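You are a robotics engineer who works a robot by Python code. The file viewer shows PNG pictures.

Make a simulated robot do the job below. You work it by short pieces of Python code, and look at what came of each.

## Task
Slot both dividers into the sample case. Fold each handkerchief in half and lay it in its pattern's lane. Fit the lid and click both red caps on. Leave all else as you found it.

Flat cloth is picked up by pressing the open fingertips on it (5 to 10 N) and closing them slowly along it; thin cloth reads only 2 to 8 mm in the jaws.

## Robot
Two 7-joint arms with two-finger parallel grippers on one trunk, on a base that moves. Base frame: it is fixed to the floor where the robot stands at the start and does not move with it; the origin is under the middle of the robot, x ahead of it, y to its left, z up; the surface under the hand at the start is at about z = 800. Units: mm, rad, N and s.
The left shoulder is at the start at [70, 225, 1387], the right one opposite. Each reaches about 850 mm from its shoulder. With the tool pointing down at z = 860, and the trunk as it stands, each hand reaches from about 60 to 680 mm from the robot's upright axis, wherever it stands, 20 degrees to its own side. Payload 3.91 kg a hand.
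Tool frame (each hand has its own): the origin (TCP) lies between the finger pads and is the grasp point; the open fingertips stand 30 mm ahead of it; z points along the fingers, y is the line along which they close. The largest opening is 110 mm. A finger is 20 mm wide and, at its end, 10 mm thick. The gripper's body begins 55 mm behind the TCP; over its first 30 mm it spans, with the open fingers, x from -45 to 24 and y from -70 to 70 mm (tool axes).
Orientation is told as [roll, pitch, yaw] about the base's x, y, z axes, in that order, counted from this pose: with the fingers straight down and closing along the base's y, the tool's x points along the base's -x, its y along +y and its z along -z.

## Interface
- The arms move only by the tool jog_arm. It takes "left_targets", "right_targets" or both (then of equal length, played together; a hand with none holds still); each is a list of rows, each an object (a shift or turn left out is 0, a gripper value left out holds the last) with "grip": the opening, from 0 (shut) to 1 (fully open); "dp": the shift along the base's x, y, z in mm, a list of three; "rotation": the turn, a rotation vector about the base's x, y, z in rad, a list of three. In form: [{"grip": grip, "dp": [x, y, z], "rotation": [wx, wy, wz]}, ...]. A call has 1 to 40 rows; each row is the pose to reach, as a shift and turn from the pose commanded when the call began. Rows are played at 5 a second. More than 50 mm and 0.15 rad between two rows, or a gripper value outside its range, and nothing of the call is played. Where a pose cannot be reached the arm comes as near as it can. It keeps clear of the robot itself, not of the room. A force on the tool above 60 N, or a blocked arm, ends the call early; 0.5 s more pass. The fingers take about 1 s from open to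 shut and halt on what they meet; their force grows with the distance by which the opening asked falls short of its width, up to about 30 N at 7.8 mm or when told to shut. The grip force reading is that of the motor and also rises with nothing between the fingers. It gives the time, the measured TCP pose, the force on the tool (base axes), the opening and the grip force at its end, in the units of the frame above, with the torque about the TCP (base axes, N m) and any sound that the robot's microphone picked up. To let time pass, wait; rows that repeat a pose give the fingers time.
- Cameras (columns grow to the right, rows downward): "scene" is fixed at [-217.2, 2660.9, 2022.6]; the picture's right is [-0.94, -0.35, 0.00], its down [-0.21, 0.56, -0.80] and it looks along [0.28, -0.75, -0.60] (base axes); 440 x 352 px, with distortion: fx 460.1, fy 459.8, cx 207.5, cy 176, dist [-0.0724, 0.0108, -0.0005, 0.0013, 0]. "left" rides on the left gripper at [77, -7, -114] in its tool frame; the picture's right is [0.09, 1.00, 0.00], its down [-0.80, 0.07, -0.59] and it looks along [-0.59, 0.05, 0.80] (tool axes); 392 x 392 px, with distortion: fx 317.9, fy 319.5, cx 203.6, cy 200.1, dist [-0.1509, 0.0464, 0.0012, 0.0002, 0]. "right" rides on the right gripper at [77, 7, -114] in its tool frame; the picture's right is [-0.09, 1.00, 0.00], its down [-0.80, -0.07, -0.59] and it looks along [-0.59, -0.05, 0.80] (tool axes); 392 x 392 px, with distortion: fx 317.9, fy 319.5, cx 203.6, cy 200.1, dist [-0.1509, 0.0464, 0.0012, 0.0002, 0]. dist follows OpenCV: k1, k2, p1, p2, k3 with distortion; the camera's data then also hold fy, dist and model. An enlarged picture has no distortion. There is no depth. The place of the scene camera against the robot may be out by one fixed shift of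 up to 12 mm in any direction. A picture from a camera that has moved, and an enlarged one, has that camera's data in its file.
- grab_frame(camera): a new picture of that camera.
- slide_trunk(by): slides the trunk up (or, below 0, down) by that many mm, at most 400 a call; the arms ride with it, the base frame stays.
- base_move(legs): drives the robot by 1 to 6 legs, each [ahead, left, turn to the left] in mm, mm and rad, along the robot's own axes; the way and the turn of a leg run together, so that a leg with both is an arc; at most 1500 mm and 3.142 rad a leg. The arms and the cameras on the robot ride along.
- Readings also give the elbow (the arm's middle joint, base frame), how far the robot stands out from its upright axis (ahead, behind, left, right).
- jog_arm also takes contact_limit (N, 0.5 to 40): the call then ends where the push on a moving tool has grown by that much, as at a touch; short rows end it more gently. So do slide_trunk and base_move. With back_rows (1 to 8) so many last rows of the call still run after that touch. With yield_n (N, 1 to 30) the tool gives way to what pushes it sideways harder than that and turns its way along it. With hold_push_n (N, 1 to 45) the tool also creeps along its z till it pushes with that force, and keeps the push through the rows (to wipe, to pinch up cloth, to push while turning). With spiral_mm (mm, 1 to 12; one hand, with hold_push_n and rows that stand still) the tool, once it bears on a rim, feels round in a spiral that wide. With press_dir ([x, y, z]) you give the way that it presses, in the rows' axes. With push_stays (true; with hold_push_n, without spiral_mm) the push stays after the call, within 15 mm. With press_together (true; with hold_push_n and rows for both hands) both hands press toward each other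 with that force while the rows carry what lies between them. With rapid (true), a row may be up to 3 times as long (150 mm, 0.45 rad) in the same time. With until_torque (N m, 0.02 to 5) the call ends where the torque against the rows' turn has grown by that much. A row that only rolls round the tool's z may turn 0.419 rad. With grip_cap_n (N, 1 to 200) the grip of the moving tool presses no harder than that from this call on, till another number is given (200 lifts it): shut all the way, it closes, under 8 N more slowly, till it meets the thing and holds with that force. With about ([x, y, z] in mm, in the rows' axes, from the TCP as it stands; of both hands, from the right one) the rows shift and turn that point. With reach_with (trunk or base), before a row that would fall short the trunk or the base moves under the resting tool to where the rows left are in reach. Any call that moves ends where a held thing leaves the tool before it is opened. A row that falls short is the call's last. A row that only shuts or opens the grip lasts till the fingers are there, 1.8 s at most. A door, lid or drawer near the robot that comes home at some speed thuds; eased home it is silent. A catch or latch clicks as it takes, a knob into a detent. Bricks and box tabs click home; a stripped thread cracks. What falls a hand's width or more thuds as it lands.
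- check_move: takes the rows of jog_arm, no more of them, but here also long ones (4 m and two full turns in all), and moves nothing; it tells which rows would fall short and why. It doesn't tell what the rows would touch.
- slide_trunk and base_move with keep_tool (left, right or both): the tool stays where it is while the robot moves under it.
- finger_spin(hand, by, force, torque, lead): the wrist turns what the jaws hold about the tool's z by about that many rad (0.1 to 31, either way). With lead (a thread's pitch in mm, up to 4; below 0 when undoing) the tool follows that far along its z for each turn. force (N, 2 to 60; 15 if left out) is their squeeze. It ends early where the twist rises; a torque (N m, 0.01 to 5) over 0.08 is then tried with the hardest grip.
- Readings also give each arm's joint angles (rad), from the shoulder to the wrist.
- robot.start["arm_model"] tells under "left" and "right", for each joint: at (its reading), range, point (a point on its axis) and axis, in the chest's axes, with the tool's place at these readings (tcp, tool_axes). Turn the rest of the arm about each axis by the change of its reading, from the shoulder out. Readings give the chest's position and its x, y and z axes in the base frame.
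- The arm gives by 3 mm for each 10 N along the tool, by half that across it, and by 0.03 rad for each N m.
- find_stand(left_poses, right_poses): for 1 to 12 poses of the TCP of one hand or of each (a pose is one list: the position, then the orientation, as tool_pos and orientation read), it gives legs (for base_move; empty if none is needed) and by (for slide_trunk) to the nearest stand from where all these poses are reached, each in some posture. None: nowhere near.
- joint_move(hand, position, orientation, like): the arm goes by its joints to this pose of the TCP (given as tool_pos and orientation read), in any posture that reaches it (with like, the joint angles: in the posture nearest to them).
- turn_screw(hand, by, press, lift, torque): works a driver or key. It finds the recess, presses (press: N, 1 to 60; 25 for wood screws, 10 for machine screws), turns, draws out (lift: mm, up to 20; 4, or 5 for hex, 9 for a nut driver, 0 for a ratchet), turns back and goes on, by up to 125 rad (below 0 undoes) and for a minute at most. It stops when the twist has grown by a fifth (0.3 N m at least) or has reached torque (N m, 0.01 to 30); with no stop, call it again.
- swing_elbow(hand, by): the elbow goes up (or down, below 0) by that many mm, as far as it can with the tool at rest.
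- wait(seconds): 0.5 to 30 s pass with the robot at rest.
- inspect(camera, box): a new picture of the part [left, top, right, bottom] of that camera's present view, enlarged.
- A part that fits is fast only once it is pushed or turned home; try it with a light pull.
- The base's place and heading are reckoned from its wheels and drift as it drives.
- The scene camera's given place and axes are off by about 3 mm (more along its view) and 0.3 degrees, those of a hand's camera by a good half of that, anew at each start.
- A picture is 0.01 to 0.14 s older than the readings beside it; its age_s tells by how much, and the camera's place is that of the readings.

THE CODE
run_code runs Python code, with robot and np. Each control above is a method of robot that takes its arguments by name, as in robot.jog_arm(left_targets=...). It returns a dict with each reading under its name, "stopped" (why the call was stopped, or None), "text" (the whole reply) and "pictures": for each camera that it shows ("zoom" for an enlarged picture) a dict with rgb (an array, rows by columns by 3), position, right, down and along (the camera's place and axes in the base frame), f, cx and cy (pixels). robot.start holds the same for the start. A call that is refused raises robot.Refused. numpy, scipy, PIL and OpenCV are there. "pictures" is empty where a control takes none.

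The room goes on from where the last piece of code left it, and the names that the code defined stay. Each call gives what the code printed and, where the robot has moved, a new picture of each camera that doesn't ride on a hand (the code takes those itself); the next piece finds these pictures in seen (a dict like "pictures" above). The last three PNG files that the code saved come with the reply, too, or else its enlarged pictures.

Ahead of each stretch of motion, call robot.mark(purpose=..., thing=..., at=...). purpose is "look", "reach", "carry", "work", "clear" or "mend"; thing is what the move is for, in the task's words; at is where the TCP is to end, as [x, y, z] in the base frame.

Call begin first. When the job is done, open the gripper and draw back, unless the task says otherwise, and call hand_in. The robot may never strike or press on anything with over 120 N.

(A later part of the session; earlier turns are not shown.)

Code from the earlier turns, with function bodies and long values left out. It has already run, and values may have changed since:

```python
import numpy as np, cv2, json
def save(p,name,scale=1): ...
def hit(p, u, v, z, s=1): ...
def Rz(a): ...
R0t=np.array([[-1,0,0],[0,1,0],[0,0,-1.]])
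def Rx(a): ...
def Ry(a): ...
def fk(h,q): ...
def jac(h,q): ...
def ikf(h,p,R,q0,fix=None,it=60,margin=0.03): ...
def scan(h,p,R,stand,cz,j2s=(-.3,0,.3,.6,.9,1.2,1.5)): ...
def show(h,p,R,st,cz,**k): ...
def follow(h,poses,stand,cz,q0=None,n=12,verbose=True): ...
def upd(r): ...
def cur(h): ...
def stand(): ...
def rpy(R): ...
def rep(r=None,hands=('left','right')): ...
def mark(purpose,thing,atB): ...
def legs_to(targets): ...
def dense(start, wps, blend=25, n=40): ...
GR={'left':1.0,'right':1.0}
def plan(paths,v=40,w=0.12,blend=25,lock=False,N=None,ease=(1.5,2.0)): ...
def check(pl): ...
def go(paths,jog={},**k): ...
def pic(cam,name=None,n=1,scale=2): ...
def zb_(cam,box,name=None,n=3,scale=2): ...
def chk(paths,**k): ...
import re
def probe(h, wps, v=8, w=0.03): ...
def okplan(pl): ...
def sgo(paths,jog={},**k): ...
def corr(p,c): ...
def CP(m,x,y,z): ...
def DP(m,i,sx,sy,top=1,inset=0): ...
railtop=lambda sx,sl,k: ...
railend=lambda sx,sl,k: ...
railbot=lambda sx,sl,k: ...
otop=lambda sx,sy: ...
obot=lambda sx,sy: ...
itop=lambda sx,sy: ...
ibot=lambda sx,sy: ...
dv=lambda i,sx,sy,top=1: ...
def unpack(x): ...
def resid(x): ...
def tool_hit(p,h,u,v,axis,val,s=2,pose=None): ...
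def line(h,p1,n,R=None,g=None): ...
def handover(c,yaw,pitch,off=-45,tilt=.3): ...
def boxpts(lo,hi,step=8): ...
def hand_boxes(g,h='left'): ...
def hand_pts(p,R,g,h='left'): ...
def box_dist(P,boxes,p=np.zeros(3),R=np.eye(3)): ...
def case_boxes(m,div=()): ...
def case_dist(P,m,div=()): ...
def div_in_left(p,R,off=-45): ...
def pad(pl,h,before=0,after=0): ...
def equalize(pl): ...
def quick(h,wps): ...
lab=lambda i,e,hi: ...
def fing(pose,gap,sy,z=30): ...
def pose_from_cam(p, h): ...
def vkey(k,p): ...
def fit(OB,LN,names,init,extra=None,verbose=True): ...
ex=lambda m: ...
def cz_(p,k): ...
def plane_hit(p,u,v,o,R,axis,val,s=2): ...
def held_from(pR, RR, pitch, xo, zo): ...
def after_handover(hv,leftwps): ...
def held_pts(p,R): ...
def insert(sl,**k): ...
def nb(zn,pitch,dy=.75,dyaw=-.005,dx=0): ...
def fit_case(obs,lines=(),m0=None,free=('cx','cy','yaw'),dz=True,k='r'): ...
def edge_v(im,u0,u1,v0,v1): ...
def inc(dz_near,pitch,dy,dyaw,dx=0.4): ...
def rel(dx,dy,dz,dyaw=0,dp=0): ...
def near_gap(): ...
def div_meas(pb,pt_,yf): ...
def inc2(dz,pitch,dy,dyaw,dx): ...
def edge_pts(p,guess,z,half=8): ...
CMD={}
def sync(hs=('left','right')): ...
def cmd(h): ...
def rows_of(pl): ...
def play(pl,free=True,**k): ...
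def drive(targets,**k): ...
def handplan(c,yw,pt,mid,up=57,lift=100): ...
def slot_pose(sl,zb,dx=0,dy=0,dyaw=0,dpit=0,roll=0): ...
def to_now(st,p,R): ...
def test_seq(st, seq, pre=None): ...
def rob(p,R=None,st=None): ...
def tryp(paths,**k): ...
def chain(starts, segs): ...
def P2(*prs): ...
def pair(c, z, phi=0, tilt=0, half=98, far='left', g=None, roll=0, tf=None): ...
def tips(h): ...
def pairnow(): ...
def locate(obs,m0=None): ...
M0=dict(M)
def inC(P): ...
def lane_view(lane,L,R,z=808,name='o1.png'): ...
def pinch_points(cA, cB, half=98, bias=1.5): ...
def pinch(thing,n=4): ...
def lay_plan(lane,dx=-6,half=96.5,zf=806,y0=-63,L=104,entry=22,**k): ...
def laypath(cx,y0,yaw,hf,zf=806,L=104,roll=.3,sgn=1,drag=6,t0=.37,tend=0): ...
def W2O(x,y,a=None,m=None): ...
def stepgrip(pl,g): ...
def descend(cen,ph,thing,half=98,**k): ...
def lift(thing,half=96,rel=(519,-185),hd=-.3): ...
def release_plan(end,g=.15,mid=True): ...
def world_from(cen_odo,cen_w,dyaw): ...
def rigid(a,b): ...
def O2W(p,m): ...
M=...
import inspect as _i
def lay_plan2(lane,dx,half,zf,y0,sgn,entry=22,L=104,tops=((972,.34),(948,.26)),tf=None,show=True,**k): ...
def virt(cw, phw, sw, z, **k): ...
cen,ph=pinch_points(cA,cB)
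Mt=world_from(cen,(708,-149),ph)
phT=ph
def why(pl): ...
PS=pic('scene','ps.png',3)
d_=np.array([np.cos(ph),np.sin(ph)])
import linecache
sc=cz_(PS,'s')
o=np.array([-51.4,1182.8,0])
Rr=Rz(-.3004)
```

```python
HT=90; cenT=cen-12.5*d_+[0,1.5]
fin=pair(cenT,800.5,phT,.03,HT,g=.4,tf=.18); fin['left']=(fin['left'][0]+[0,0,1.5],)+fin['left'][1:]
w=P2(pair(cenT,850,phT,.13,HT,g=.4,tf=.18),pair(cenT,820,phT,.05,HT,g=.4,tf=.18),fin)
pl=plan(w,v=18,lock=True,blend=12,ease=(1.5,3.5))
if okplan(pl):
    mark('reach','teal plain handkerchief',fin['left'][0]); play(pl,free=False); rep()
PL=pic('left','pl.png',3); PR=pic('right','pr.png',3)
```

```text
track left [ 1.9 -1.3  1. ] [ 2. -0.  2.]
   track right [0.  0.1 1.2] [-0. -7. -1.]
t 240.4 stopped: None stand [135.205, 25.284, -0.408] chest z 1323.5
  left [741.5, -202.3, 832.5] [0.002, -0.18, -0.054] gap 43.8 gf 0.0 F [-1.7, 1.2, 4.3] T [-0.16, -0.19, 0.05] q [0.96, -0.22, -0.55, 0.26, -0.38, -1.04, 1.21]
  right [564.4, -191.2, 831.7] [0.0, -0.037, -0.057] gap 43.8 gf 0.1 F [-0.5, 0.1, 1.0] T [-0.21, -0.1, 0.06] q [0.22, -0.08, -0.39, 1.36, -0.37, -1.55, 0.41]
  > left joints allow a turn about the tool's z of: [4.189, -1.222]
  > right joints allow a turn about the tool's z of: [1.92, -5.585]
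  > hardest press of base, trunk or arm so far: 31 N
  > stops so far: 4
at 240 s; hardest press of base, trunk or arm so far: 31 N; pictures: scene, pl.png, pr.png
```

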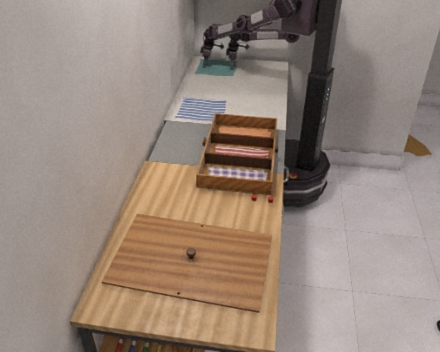

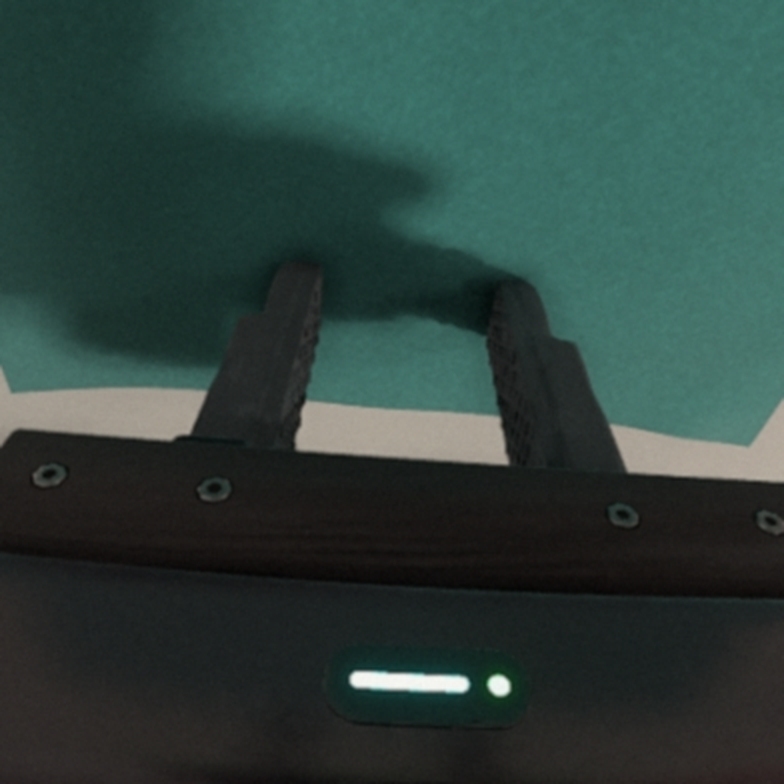

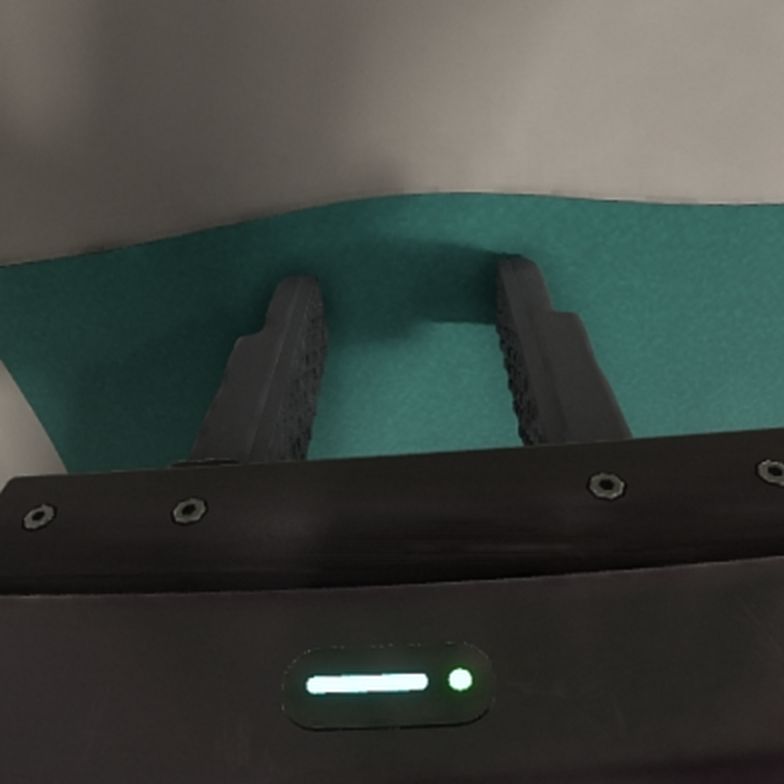

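```python
pl_=cz_(PL,'l'); a,b=hit(pl_,10,393,801,2),hit(pl_,750,446,801,2); print(a.round(),b.round(),((a+b)/2).round(1),tips('left').round(1))
pinch('teal plain handkerchief')
PL=pic('left','pl.png',3); PR=pic('right','pr.png',3)
```

```text
[ 786. -329.  801.] [799. -84. 801.] [ 792.3 -206.3  801. ] [ 746.9 -202.5  803. ]
t 243.2 stopped: None stand [135.225, 25.382, -0.408] chest z 1323.4
  left [741.3, -202.5, 832.5] [-0.002, -0.187, -0.057] gap 1.6 gf 30.0 F [-1.5, 0.7, 6.1] T [-0.11, -0.17, 0.07] q [0.95, -0.21, -0.56, 0.28, -0.39, -1.04, 1.23]
  right [565.7, -190.6, 831.5] [0.002, -0.03, -0.057] gap 1.9 gf 30.1 F [-2.2, 4.8, 5.5] T [-0.59, -0.26, -0.07] q [0.22, -0.08, -0.38, 1.35, -0.37, -1.56, 0.41]
  > left joints allow a turn about the tool's z of: [4.189, -1.222]
  > right joints allow a turn about the tool's z of: [1.745, -5.585]
  > hardest press of base, trunk or arm so far: 31 N
  > stops so far: 4
at 243 s; hardest press of base, trunk or arm so far: 31 N; pictures: scene, pl.png, pr.png
```

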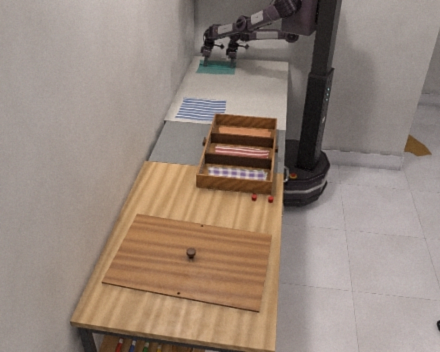

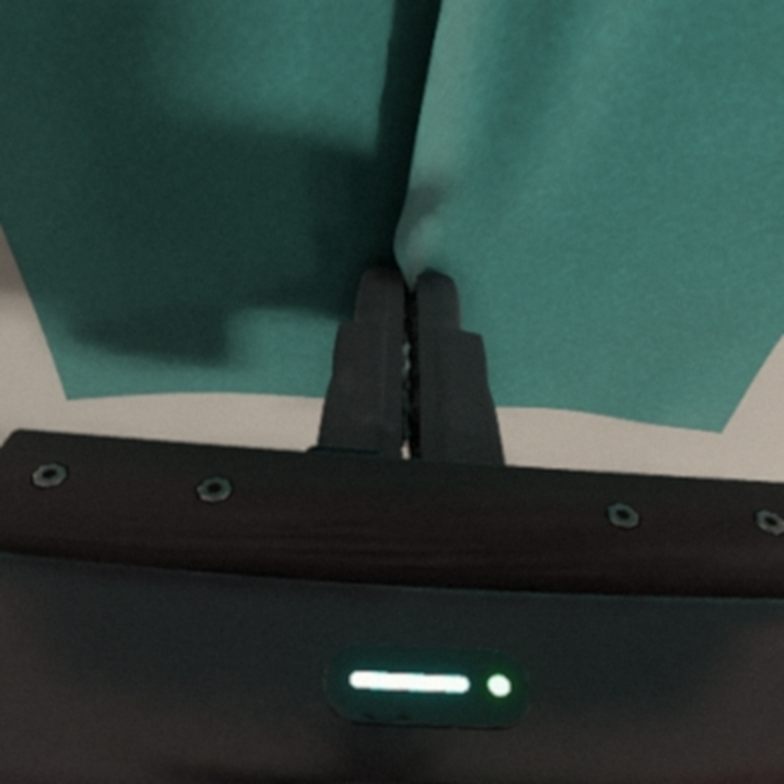

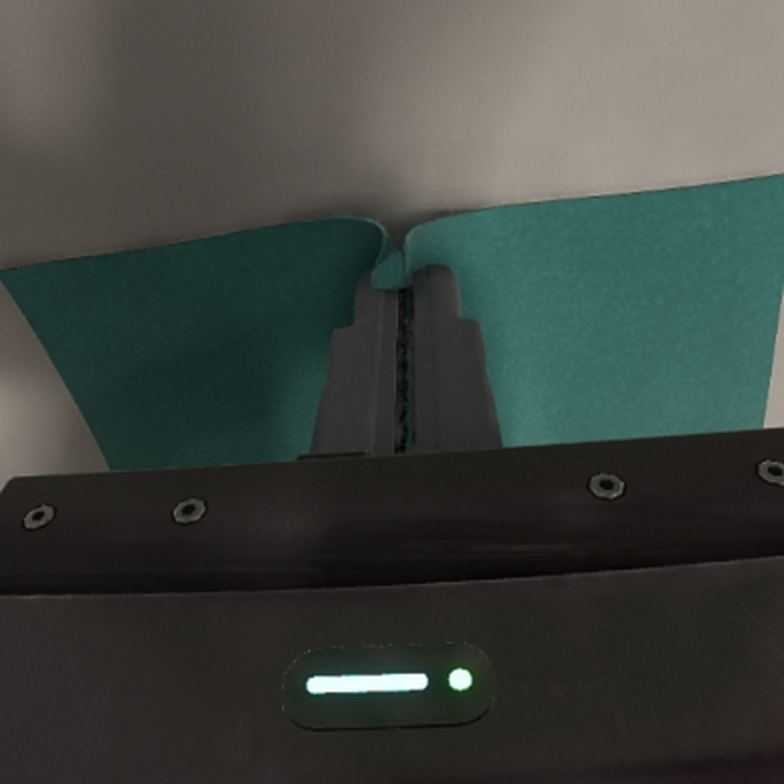

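```python
c0,ph0,hf0=pairnow(); s=stand(); print(c0,ph0,hf0)
for h in CMD: CMD[h]=(cur(h)[0]-[0,0,2.0],cur(h)[1])
hd=-.3; e=np.array([s[0],s[1],0])+Rz(s[2]-hd)@[510,-185,0]; phE=s[2]-hd-.03
w=P2(pair(c0[:2],862,ph0,.15,HT-.3,g=0.,tf=.2),pair(c0[:2]*.75+e[:2]*.25,925,(ph0+phE)/2,.3,HT-.7,g=0.,tf=.24),pair(e,986,phE,.38,HT-.7,g=0.,tf=.27))
pl=plan(w,v=22,lock=True,ease=(2.5,2.5))
if okplan(pl):
    mark('work','teal plain handkerchief',w['left'][-1][0]); play(pl); rep()
    PS=zb_('scene',[180,0,300,96],'ps.png'); PL=pic('left','pl.png',3); PR=pic('right','pr.png',3)
```

```text
[ 656.74 -196.73  802.27] -0.06771639272909453 90.30473545084891
   track left [-1.7  0.9  0.7] [3. 6. 5.]
   track right [-1.5 -1.1 -2.1] [-2.  1. -2.]
t 246.4 stopped: None stand [135.225, 25.382, -0.408] chest z 1324.3
  left [701.3, -223.6, 1015.6] [0.002, -0.264, -0.134] gap 1.6 gf 29.7 F [0.4, 1.1, -0.5] T [-0.17, 0.02, -0.15] q [0.77, -0.21, -0.31, 1.08, -0.86, -1.69, 1.49]
  right [521.4, -200.7, 1011.8] [-0.002, -0.379, -0.139] gap 1.9 gf 29.5 F [0.5, 1.4, -4.0] T [-0.36, -0.18, -0.13] q [0.0, -0.02, -0.38, 2.1, -0.36, -1.74, 0.45]
  > left joints allow a turn about the tool's z of: [5.061, -2.967]
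  > right joints allow a turn about the tool's z of: [3.491, 0.0]
  > the head leant on something, up to 10 N
  > hardest press of base, trunk or arm so far: 31 N
  > stops so far: 4
at 247 s; hardest press of base, trunk or arm so far: 31 N; pictures: scene, ps.png, pl.png, pr.png
```

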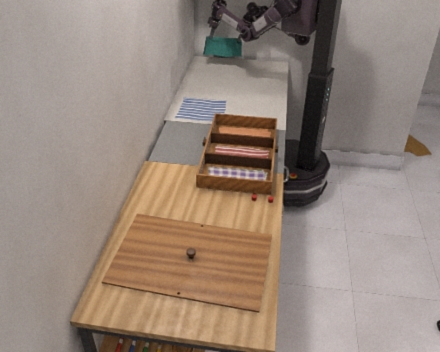

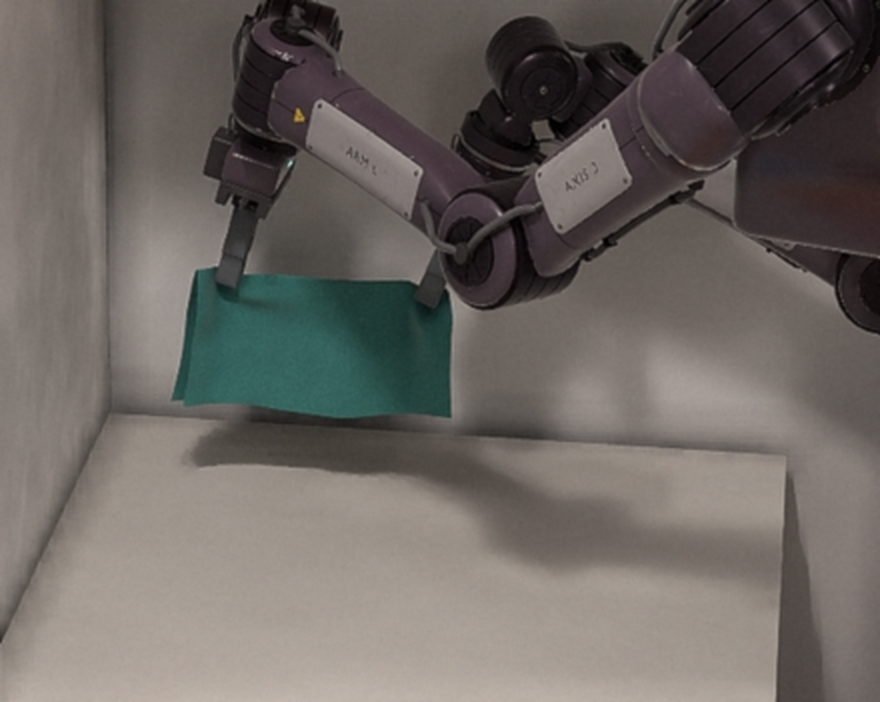

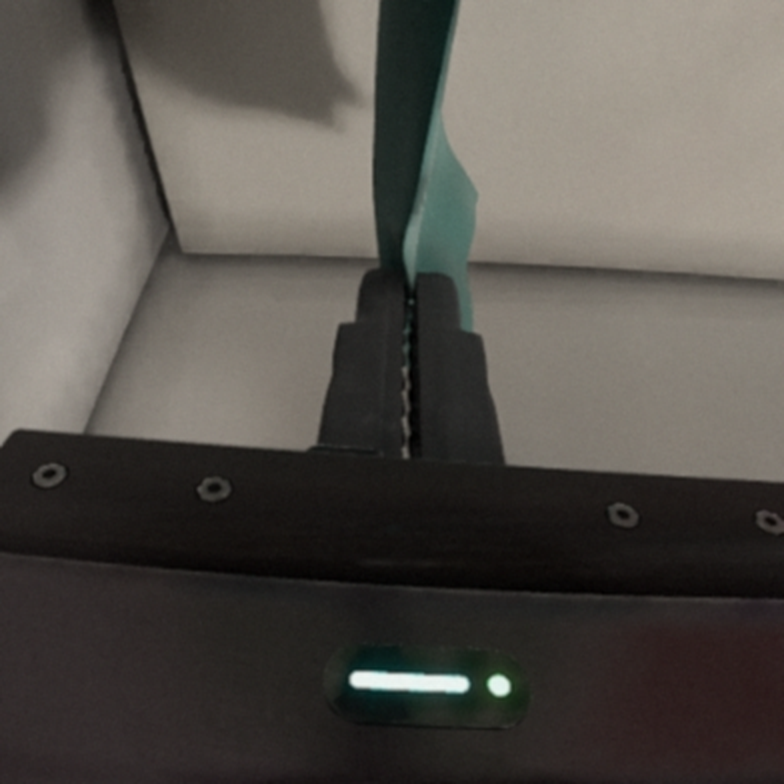

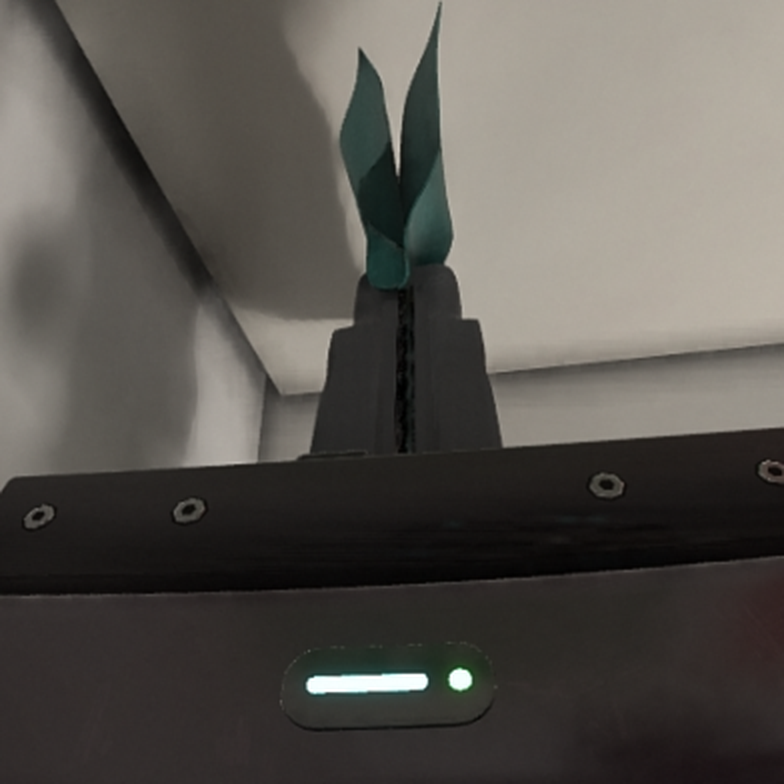

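```python
print('by M',O2W(stand(),M),'by teal',O2W(stand(),Mt))
a0=stand()[2]; p1=W2O(-92,430,m=Mt); T=[(p1[0],p1[1],a0),W2O(-72,815,-.29,m=Mt)]
print(legs_to(T))
tg=W2O(540,640,m=Mt)
mark('carry','teal plain handkerchief',[tg[0],tg[1],1015]); r=drive(T); rep(); print(T[-1])
M=dict(Mt)
PS=zb_('scene',[185,80,305,176],'ps.png'); PL=pic('left','pl.png',3); PR=pic('right','pr.png',3)
```

```text
by M [164.08  31.78] by teal [164.02  45.1 ]
[[-373.1053342347374, 272.92641765078844, 0.0], [-102.56269580806162, 371.6906439759821, 0.0622745167533883]]
t 252.4 stopped: None stand [-55.298, 807.357, -0.346] chest z 1324.3
  left [526.5, 594.3, 1015.0] [0.0, -0.262, -0.068] gap 1.6 gf 29.8 F [-0.0, 1.9, 1.5] T [-0.28, 0.09, 0.06] q [0.77, -0.21, -0.31, 1.08, -0.86, -1.69, 1.49]
  right [345.4, 605.5, 1011.9] [-0.003, -0.379, -0.075] gap 1.9 gf 29.7 F [-1.9, -0.1, -4.1] T [-0.06, -0.55, 0.08] q [0.0, -0.02, -0.38, 2.1, -0.36, -1.74, 0.45]
  > hardest press of base, trunk or arm so far: 31 N
  > stops so far: 4
(np.float64(-57.86454201837637), np.float64(807.1556827698032), np.float64(-0.34532548324661166))
at 254 s; hardest press of base, trunk or arm so far: 31 N; pictures: scene, ps.png, pl.png, pr.png
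```

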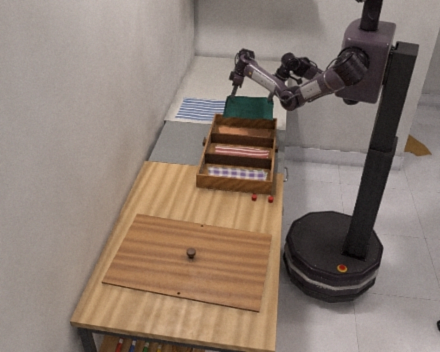

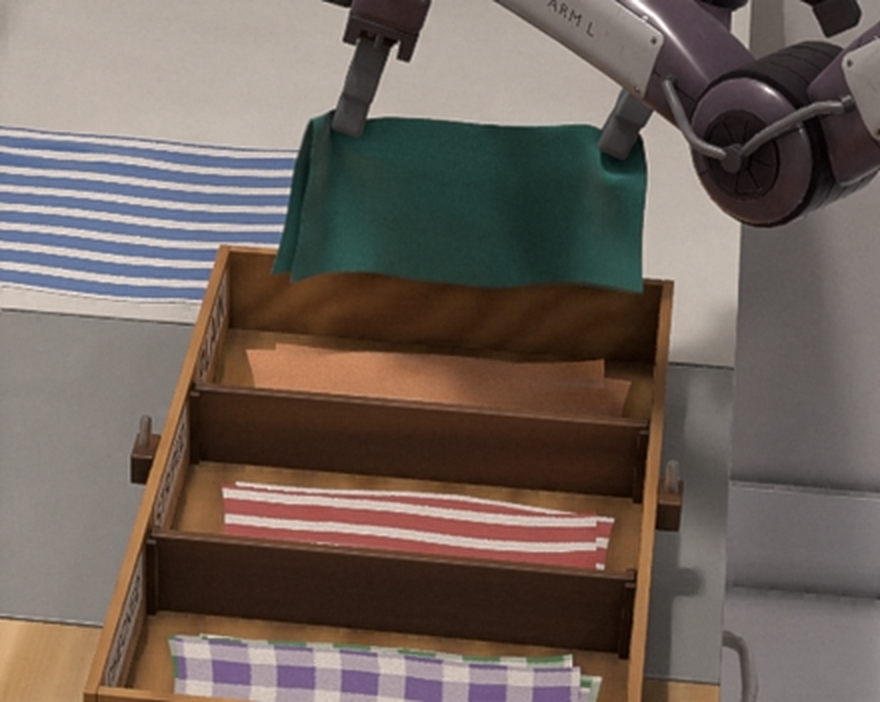

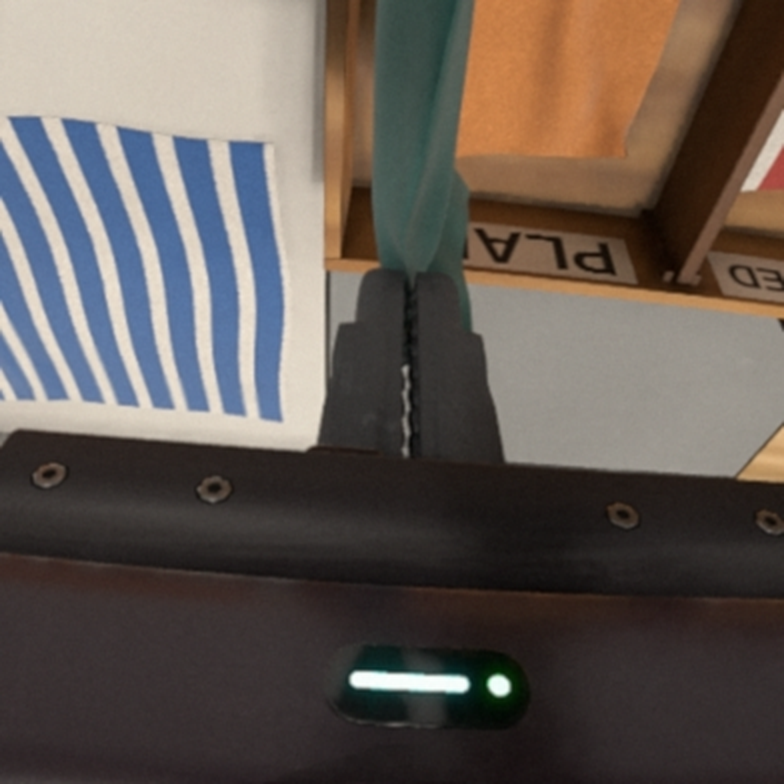

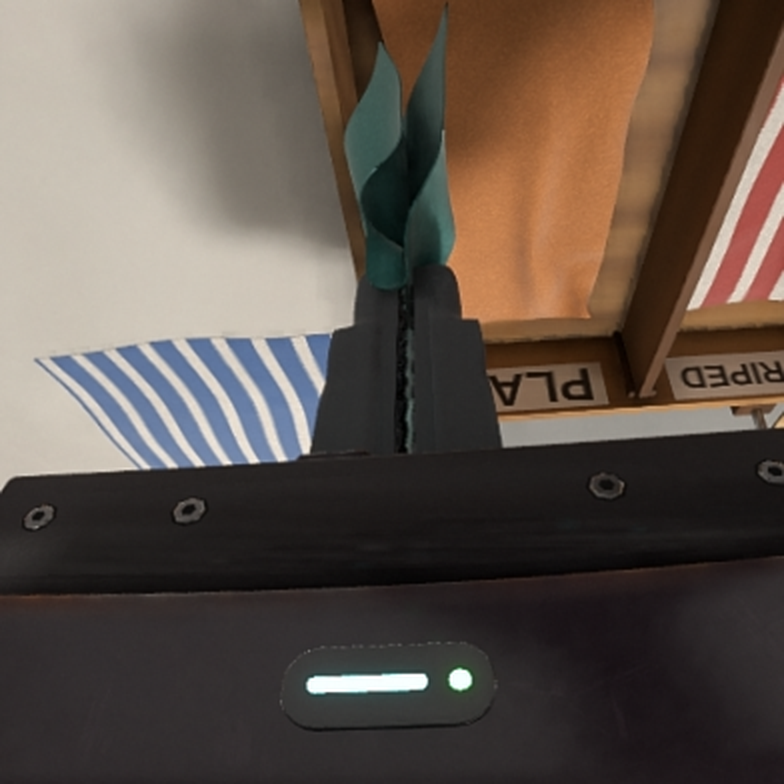

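```python
M=locate([('l',PL,627,238,lab(-1,1,0)),('l',PL,638,284,lab(-1,1,1)),('l',PL,708,252,lab(0,-1,0)),('l',PL,721,293,lab(0,-1,1)),('l',PL,326,268,otop(1,-1)),('l',PL,341,258,itop(1,-1)),
 ('r',PR,600,363,lab(-1,1,0)),('r',PR,609,404,lab(-1,1,1)),('r',PR,667,358,lab(0,-1,0)),('r',PR,675,400,lab(0,-1,1))],M)
print('robot',inC([*stand()[:2],0]).round(),stand()[2]-M['yaw'],'tips',inC(tips('left')).round(),inC(tips('right')).round())
# cloth ends as it hangs (scene view), in the plane of the tips
ym=inC(tips('left'))[1]; sc=cz_(PS,'s'); o0=CP(M0,0,0,0)
for uv in [(273,272),(292,280),(642,293),(647,137),(312,120),(347,132),(615,156)]:
    print(uv,plane_hit(sc,*uv,o0,Rz(M0['yaw']),1,ym).round())
```

```text
case 482.0 834.7 -0.0858 res px [-2  2  2  0 -1 -1  6  2 -3  1 -1 -1  1 -1  2  0 -2  0  2  0]
robot [-533.  -73. -800.] -0.2597525347345751 tips [  73. -236.  186.] [-105. -240.  184.]
(273, 272) [ 118. -236.   70.]
(292, 280) [ 105. -236.   65.]
(642, 293) [-138. -236.   77.]
(647, 137) [-131. -236.  195.]
(312, 120) [  94. -236.  190.]
(347, 132) [  70. -236.  183.]
(615, 156) [-111. -236.  180.]
at 254 s; hardest press of base, trunk or arm so far: 31 N; pictures: none, as the robot has not moved
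```

```python
def laypath2(lane,dx,y0,hf,zf=817,L=104,roll=.25,drag=0,t0=.3,tend=.06,tf0=.2,tf1=.0):
    W=[]; yaw=M['yaw']
    for s,z,tl,ro in ((-drag-3,L+16,.85,0),(8,L-6,.62,.1),(38,L-36,.45,.4),(72,L-68,.25,.75),(L-6,12,.08,1),(L,7,0,1)):
        c=CP(M,dx,lane*177.7+y0+s,0); W.append(pair(c,zf+z+10*tend,yaw,tend+(t0-tend)*tl,hf,roll=-roll*ro,g=0.,tf=tf1+(tf0-tf1)*tl))
    return W
W=laypath2(-1,-9,-57,HT-.2,t0=.31,tend=.07,tf0=.22,tf1=.15)
e=CP(M,-11,-177.7-57,0)
pl=plan(P2(pair(e,966,M['yaw'],.34,HT-.4,g=0.,tf=.24),*W),v=16,w=.06,lock=True,blend=14); ok=okplan(pl)
D={h:np.round([case_dist(hand_pts(*x,h),M,(-1,1)) for x in pl[h]]) for h in pl}; print(D)
print(np.array([inC(x[0]+30*x[1][:,2]) for x in pl['right']]).round().T)
if ok and min(D[h].min() for h in D)>6:
    mark('carry','teal plain handkerchief',pl['left'][-1][0]); play(pl); rep()
    PS=zb_('scene',[185,80,305,176],'ps.png'); PL=pic('left','pl.png',3); PR=pic('right','pr.png',3)
```

```text
{'left': array([109.,  96.,  80.,  65.,  53.,  47.,  48.,  53.,  61.,  56.,  45.,  35.,  24.,  16.,  13.]), 'right': array([107.,  94.,  79.,  64.,  53.,  47.,  48.,  46.,  43.,  42.,  40.,  35.,  25.,  16.,  13.])}
[[-104. -101. -100.  -99.  -99.  -99.  -99.  -99.  -99.  -99.  -99.  -99.  -99.  -99.  -99.]
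 [-239. -236. -236. -235. -229. -219. -209. -198. -187. -176. -165. -153. -142. -134. -131.]
 [ 179.  166.  151.  135.  121.  109.   98.   87.   76.   66.   56.   45.   35.   27.   25.]]
   track left [ 0.1  0.8 -0.4] [-0.  0. -0.]
   track right [ 0.1  0.9 -0.6] [-3. -2.  5.]
t 257.9 stopped: None stand [-55.277, 807.455, -0.346] chest z 1324.8
  left [547.6, 706.1, 853.0] [-0.253, -0.145, -0.049] gap 1.6 gf 30.4 F [-1.6, -0.2, 1.4] T [-0.0, -0.17, -0.07] q [0.54, 0.09, -0.23, 1.03, -0.91, -1.12, 1.36]
  right [371.0, 721.5, 853.1] [-0.253, -0.07, -0.064] gap 2.0 gf 30.1 F [0.1, 0.3, -0.4] T [0.03, -0.16, 0.1] q [0.35, -0.09, -0.91, 1.31, -0.2, -1.69, 0.81]
  > left joints allow a turn about the tool's z of: [5.934, -1.222]
  > right joints allow a turn about the tool's z of: [1.92, -0.698]
  > hardest press of base, trunk or arm so far: 31 N
  > stops so far: 4
at 258 s; hardest press of base, trunk or arm so far: 31 N; pictures: scene, ps.png, pl.png, pr.png
```

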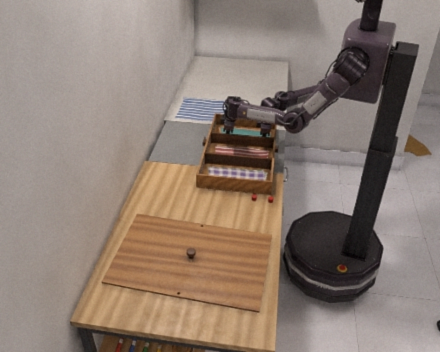

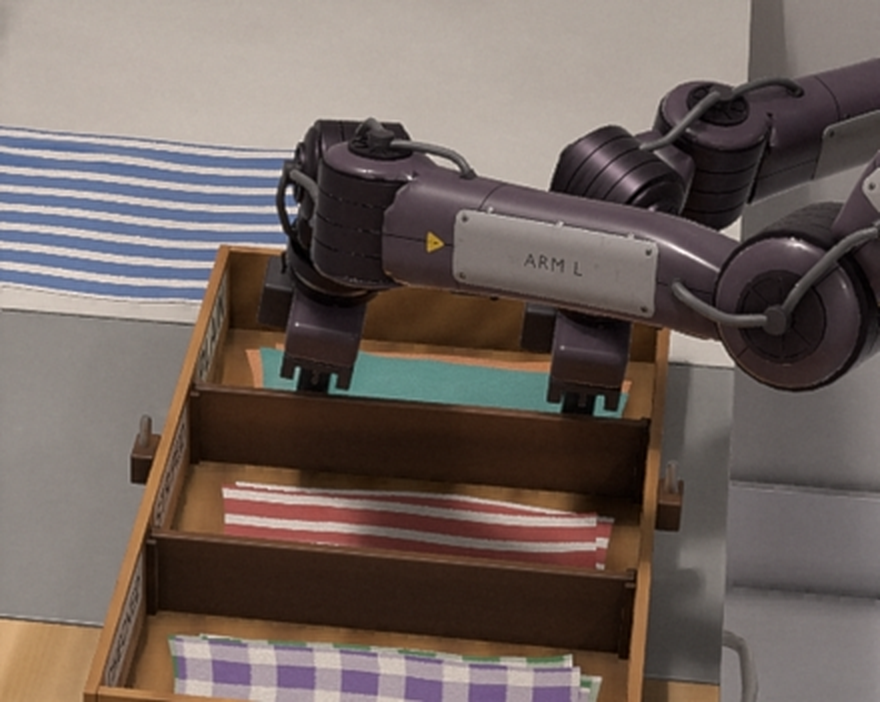

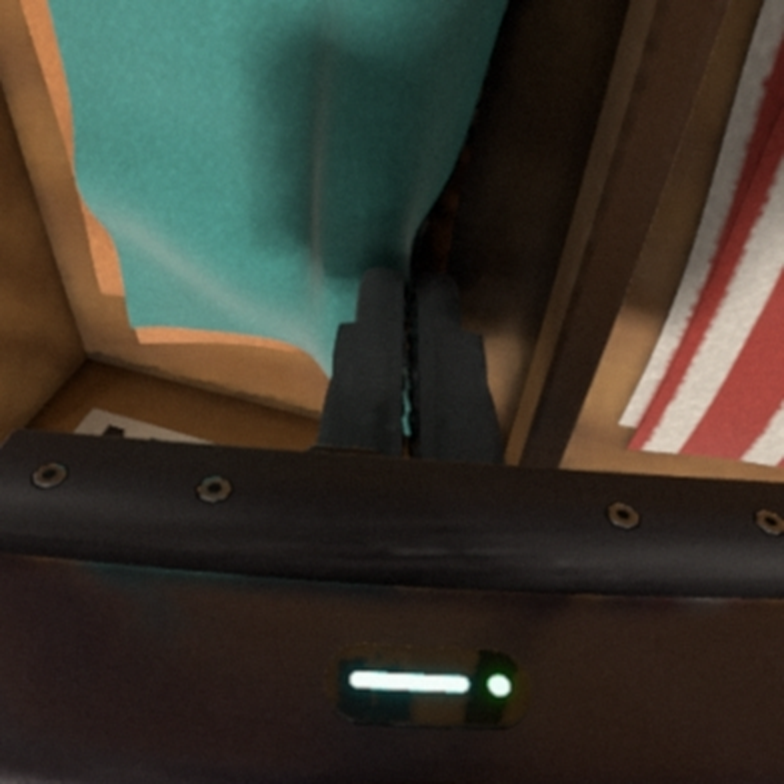

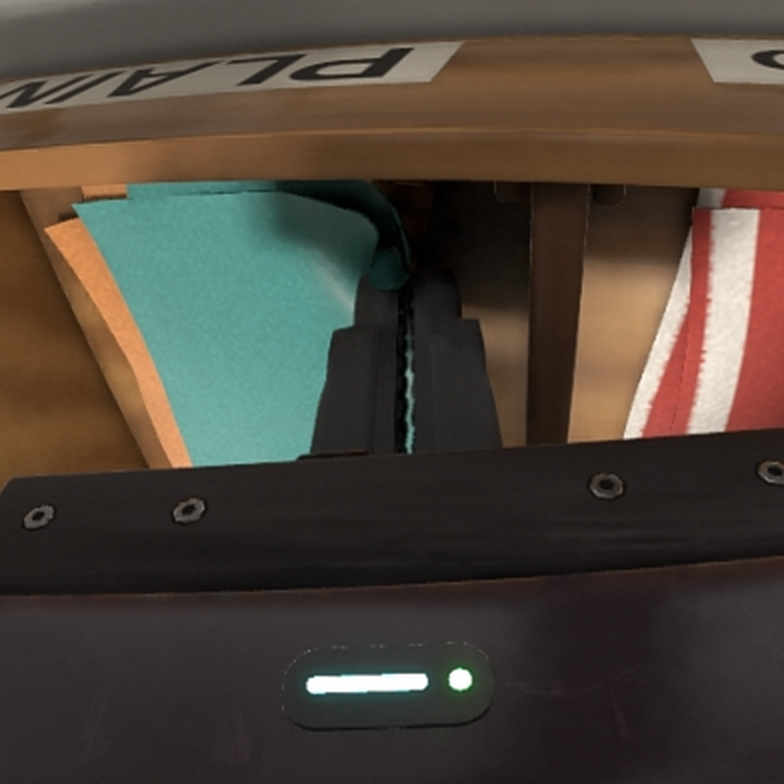

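```python
s=stand()
def short(pl):
    ok,t=why(pl); return len(pl['left']),ok,re.findall(r'(\w+) hand would fall short: row [\d, ]+\(row (\d+): ([^;]+); short by ([\d.]+) mm',t)
for sw in [(172,255,.27),(150,262,.25),(172,255,.15),(130,270,.2)]:
    hov=virt((708,426),np.pi/2,sw,918,tilt=.05,tf=.05,g=0.)
    c1=(hov['left'][0]+hov['right'][0])/2; ph1=np.pi/2+s[2]-sw[2]; c0,ph0,_=pairnow()
    def mid(f,z,t,tf): return pair(c0[:2]*(1-f)+c1[:2]*f,z,ph0+(ph1-ph0)*f,t,90+8*f,g=0.,tf=tf)
    w=[mid(0,895,.25,.16),mid(.25,915,.22,.13),mid(.5,918,.15,.1),mid(.75,918,.1,.07),hov,virt((708,426),np.pi/2,sw,796,g=0.)]
    print(sw,short(plan(P2(*w),v=35,w=.12,lock=True)))
    e=s[:2]+(Rz(s[2]+.3)@[519,-185,0])[:2]; phE=s[2]+.27
    def mid2(f,z,t,tf): return pair(c1[:2]*(1-f)+e*f,z,ph1+(phE-ph1)*f,t,97,g=0.,tf=tf)
    w2=w[:-1]+[mid2(.15,950,.05,.03),mid2(.4,986,.15,.1),mid2(.7,986,.3,.2),mid2(1,986,.38,.26)]
    print('   back',short(plan(P2(*w2),v=35,w=.12,lock=True)))
```

```text
(172, 255, 0.27) (17, False, [('right', '6', "the arm would meet the robot's body", '6.0')])
   back (23, False, [('right', '6', "the arm would meet the robot's body", '6.0')])
(150, 262, 0.25) (17, False, [('right', '6', "the arm would meet the robot's body", '8.0')])
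   back (23, False, [('right', '6', "the arm would meet the robot's body", '8.0')])
(172, 255, 0.15) (18, False, [('right', '7', "the arm would meet the robot's body", '13.0')])
   back (25, False, [('right', '7', "the arm would meet the robot's body", '13.0')])
(130, 270, 0.2) (18, False, [('right', '7', "the arm would meet the robot's body", '20.0')])
   back (24, False, [('right', '6', "the arm would meet the robot's body", '5.0')])
at 258 s; hardest press of base, trunk or arm so far: 31 N; pictures: scene
```

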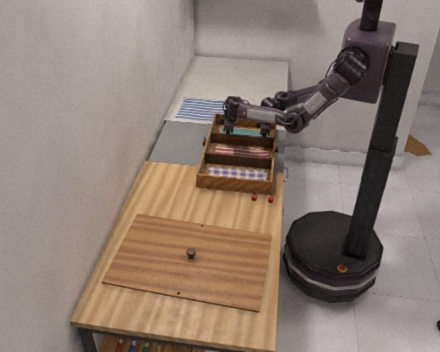

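```python
for sw in [(172,255,.27),(150,262,.25)]:
  for tl in [(.3,.3,.25,.15),(.33,.35,.3,.2),(.3,.28,.2,.08)]:
    hov=virt((708,426),np.pi/2,sw,918,tilt=tl[3],tf=tl[3]*.5,g=0.)
    c1=(hov['left'][0]+hov['right'][0])/2; ph1=np.pi/2+s[2]-sw[2]
    w=[mid(0,895,.25,.16),mid(.25,915,tl[0],.15),mid(.5,918,tl[1],.15),mid(.75,918,tl[2],.12),hov,virt((708,426),np.pi/2,sw,850,tilt=.03,g=0.),virt((708,426),np.pi/2,sw,796,g=0.)]
    print(sw,tl,short(plan(P2(*w),v=35,w=.12,lock=True)))
    e=s[:2]+(Rz(s[2]+.3)@[519,-185,0])[:2]; phE=s[2]+.27
    w2=w+[mid2(0,862,.05,.03),mid2(.1,925,.25,.15),mid2(.4,965,.4,.25),mid2(.7,986,.43,.27),mid2(1,986,.38,.26)]
    print('   back',short(plan(P2(*w2),v=35,w=.12,lock=True)))
```

```text
(172, 255, 0.27) (0.3, 0.3, 0.25, 0.15) (17, False, [('right', '9', "the arm would meet the robot's body", '10.0')])
   back (28, False, [('right', '9', "the arm would meet the robot's body", '9.0')])
(172, 255, 0.27) (0.33, 0.35, 0.3, 0.2) (17, False, [('right', '9', "the arm would meet the robot's body", '20.0')])
   back (28, False, [('right', '9', "the arm would meet the robot's body", '20.0')])
(172, 255, 0.27) (0.3, 0.28, 0.2, 0.08) (17, False, [('right', '10', "the arm would meet the robot's body", '8.0')])
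   back (28, False, [('right', '10', "the arm would meet the robot's body", '15.0')])
(150, 262, 0.25) (0.3, 0.3, 0.25, 0.15) (17, False, [('right', '9', "the arm would meet the robot's body", '21.0')])
   back (29, False, [('right', '9', "the arm would meet the robot's body", '19.0')])
(150, 262, 0.25) (0.33, 0.35, 0.3, 0.2) (17, False, [('right', '8', "the arm would meet the robot's body", '22.0')])
   back (29, False, [('right', '8', "the arm would meet the robot's body", '20.0')])
(150, 262, 0.25) (0.3, 0.28, 0.2, 0.08) (17, False, [('right', '9', "the arm would meet the robot's body", '11.0')])
   back (29, False, [('right', '9', "the arm would meet the robot's body", '6.0')])
at 258 s; hardest press of base, trunk or arm so far: 31 N; pictures: scene
```

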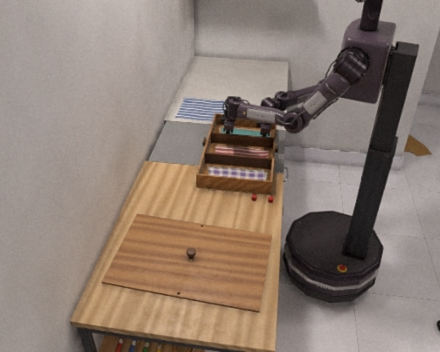

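```python
def pair2(c,z,phi,half,leanL,leanR,g=None):
    # lean=(angle, azimuth the fingers point to)
    d=np.array([np.cos(phi),np.sin(phi),0]); c=np.array([c[0],c[1],z]); out={}
    for h,sg,(t,az) in (('left',1,leanL),('right',-1,leanR)):
        R=Rz(az)@Ry(-t)@Rz(phi-az)@R0t; out[h]=(c+sg*half*d-30*R[:,2],R,g)
    return out
for sw in [(172,255,.27),(150,262,.25)]:
  for az in (.3,.55):
   for tl in [(.3,.3,.25,.15),(.3,.28,.2,.08)]:
    hov=virt((708,426),np.pi/2,sw,918,g=0.); c1=(hov['left'][0]+hov['right'][0])/2; ph1=np.pi/2+s[2]-sw[2]
    def mid(f,z,t,tf): return pair2(c0[:2]*(1-f)+c1[:2]*f,z,ph0+(ph1-ph0)*f,90+8*f,(tf,s[2]),(t,s[2]+az),0.)
    w=[mid(0,895,.25,.16),mid(.25,915,tl[0],.15),mid(.5,918,tl[1],.15),mid(.75,918,tl[2],.1),mid(1,918,tl[3],.05),mid(1,850,.03,0),mid(1,796,0,0)]
    print(sw,az,tl,short(plan(P2(*w),v=35,w=.12,lock=True)))
    e=s[:2]+(Rz(s[2]+.3)@[519,-185,0])[:2]; phE=s[2]+.27
    def mid2(f,z,t,tf): return pair2(c1[:2]*(1-f)+e*f,z,ph1+(phE-ph1)*f,97,(tf,s[2]+.27*f),(t,s[2]+az*(1-f)+.27*f),0.)
    w2=w+[mid2(0,862,.05,.03),mid2(.1,925,.25,.15),mid2(.4,965,.36,.25),mid2(.7,986,.4,.27),mid2(1,986,.38,.26)]
    print('   back',short(plan(P2(*w2),v=35,w=.12,lock=True)))
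```

```text
(172, 255, 0.27) 0.3 (0.3, 0.3, 0.25, 0.15) (17, True, [])
   back (28, False, [('right', '24', "the arm would meet the robot's body", '11.0')])
(172, 255, 0.27) 0.3 (0.3, 0.28, 0.2, 0.08) (17, True, [])
   back (28, False, [('right', '24', "the arm would meet the robot's body", '11.0')])
(172, 255, 0.27) 0.55 (0.3, 0.3, 0.25, 0.15) (18, True, [])
   back (29, False, [('right', '25', "the arm would meet the robot's body", '11.0')])
(172, 255, 0.27) 0.55 (0.3, 0.28, 0.2, 0.08) (18, True, [])
   back (29, False, [('right', '25', "the arm would meet the robot's body", '11.0')])
(150, 262, 0.25) 0.3 (0.3, 0.3, 0.25, 0.15) (17, True, [])
   back (28, False, [('right', '24', "the arm would meet the robot's body", '12.0')])
(150, 262, 0.25) 0.3 (0.3, 0.28, 0.2, 0.08) (17, True, [])
   back (29, False, [('right', '25', "the arm would meet the robot's body", '12.0')])
(150, 262, 0.25) 0.55 (0.3, 0.3, 0.25, 0.15) (18, True, [])
   back (29, False, [('right', '25', "the arm would meet the robot's body", '6.0')])
(150, 262, 0.25) 0.55 (0.3, 0.28, 0.2, 0.08) (18, True, [])
   back (29, False, [('right', '25', "the arm would meet the robot's body", '6.0')])
at 258 s; hardest press of base, trunk or arm so far: 31 N; pictures: scene
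```

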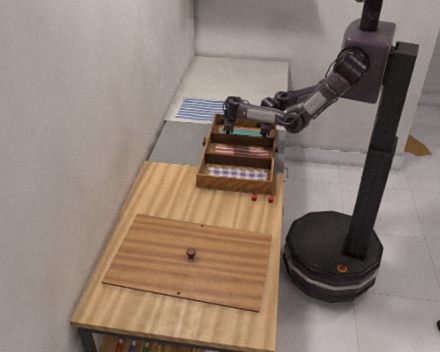

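```python
def release_plan2(ends,g=.15,gend=.4):
    w={}
    for h in ('left','right'):
        p,R=CMD[h]; z=R[:,2]; t=p+30*z; yaw=M['yaw']; tl=.3*(.6 if h=='left' else 1); sg=np.sign(rpy(R)[0]); t0=max(0,-rpy(R)[1]); ro=abs(rpy(R)[0])
        R1=Rz(yaw)@Rx(sg*ro*.93)@Ry(-max(t0,tl*.3))@R0t; R2=Rz(yaw)@Rx(sg*ro*.66)@Ry(-max(t0,tl*.65))@R0t
        w[h]=[(t-30*z-30*R1[:,2],R1,g),(t-62*z+[0,sg*3,0]-30*R2[:,2],R2,g)]+[e[h][:2]+(g,) for e in ends]
    G0=dict(GR); GR.update(left=g,right=g); pl=plan(w,v=28,w=.11,lock=True,blend=20); GR.update(G0)
    k=next(i for i in range(len(pl['left'])) if min((pl[h][i][0]+30*pl[h][i][1][:,2])[2] for h in pl)>880)
    for h in pl: pl[h]=[CMD[h]+(g,)]+[(x[0],x[1],g if i<k else gend) for i,x in enumerate(pl[h])]
    print(okplan(pl),len(pl['left']))
    for h in pl: print(np.round([case_dist(hand_pts(*x,h),M,(-1,1)) for x in pl[h]]))
    return pl
SWB=sw=(160,258,.26); az=.4
hov=virt((708,426),np.pi/2,sw,918,g=0.); c1=(hov['left'][0]+hov['right'][0])/2; ph1=np.pi/2+s[2]-sw[2]
pl=release_plan2([mid(.2,914,.29,.15),mid(.5,920,.29,.15),mid(.75,920,.22,.1),mid(1,920,.1,.05)])
if okplan(pl):
    mark('clear','teal plain handkerchief',pl['left'][-1][0]); play(pl); rep()
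    PS=zb_('scene',[185,80,305,176],'ps.png'); PL=pic('left','pl.png',3); PR=pic('right','pr.png',3)
```

```text
True 16
[ 4.  4.  5. 10. 24. 36. 44. 47. 49. 50. 51. 51. 52. 53. 53. 53.]
[ 4.  4.  5.  9. 25. 44. 61. 61. 55. 53. 51. 52. 47. 46. 47. 47.]
   track left [0.1 0.2 0.3] [ 1.  3. -1.]
   track right [-0.2 -0.3  0.4] [ 1.  2. -2.]
t 262.5 stopped: None stand [-55.277, 807.455, -0.346] chest z 1324.6
  left [545.4, 714.9, 950.3] [-0.045, -0.012, 0.964] gap 43.7 gf 0.2 F [0.4, -0.1, 1.7] T [-0.04, 0.05, 0.06] q [0.56, -0.14, -0.01, 1.21, -0.63, -1.77, 2.01]
  right [432.0, 552.6, 950.3] [-0.077, -0.061, 0.965] gap 44.0 gf 0.1 F [-1.7, 1.3, -2.7] T [-0.28, -0.32, -0.1] q [0.34, -0.16, -0.17, 1.51, -0.33, -1.78, -0.78]
  > left joints allow a turn about the tool's z of: [1.745, -2.618]
  > right joints allow a turn about the tool's z of: [0.349, 0.0]
  > hardest press of base, trunk or arm so far: 31 N
  > stops so far: 4
at 262 s; hardest press of base, trunk or arm so far: 31 N; pictures: scene, ps.png, pl.png, pr.png
```

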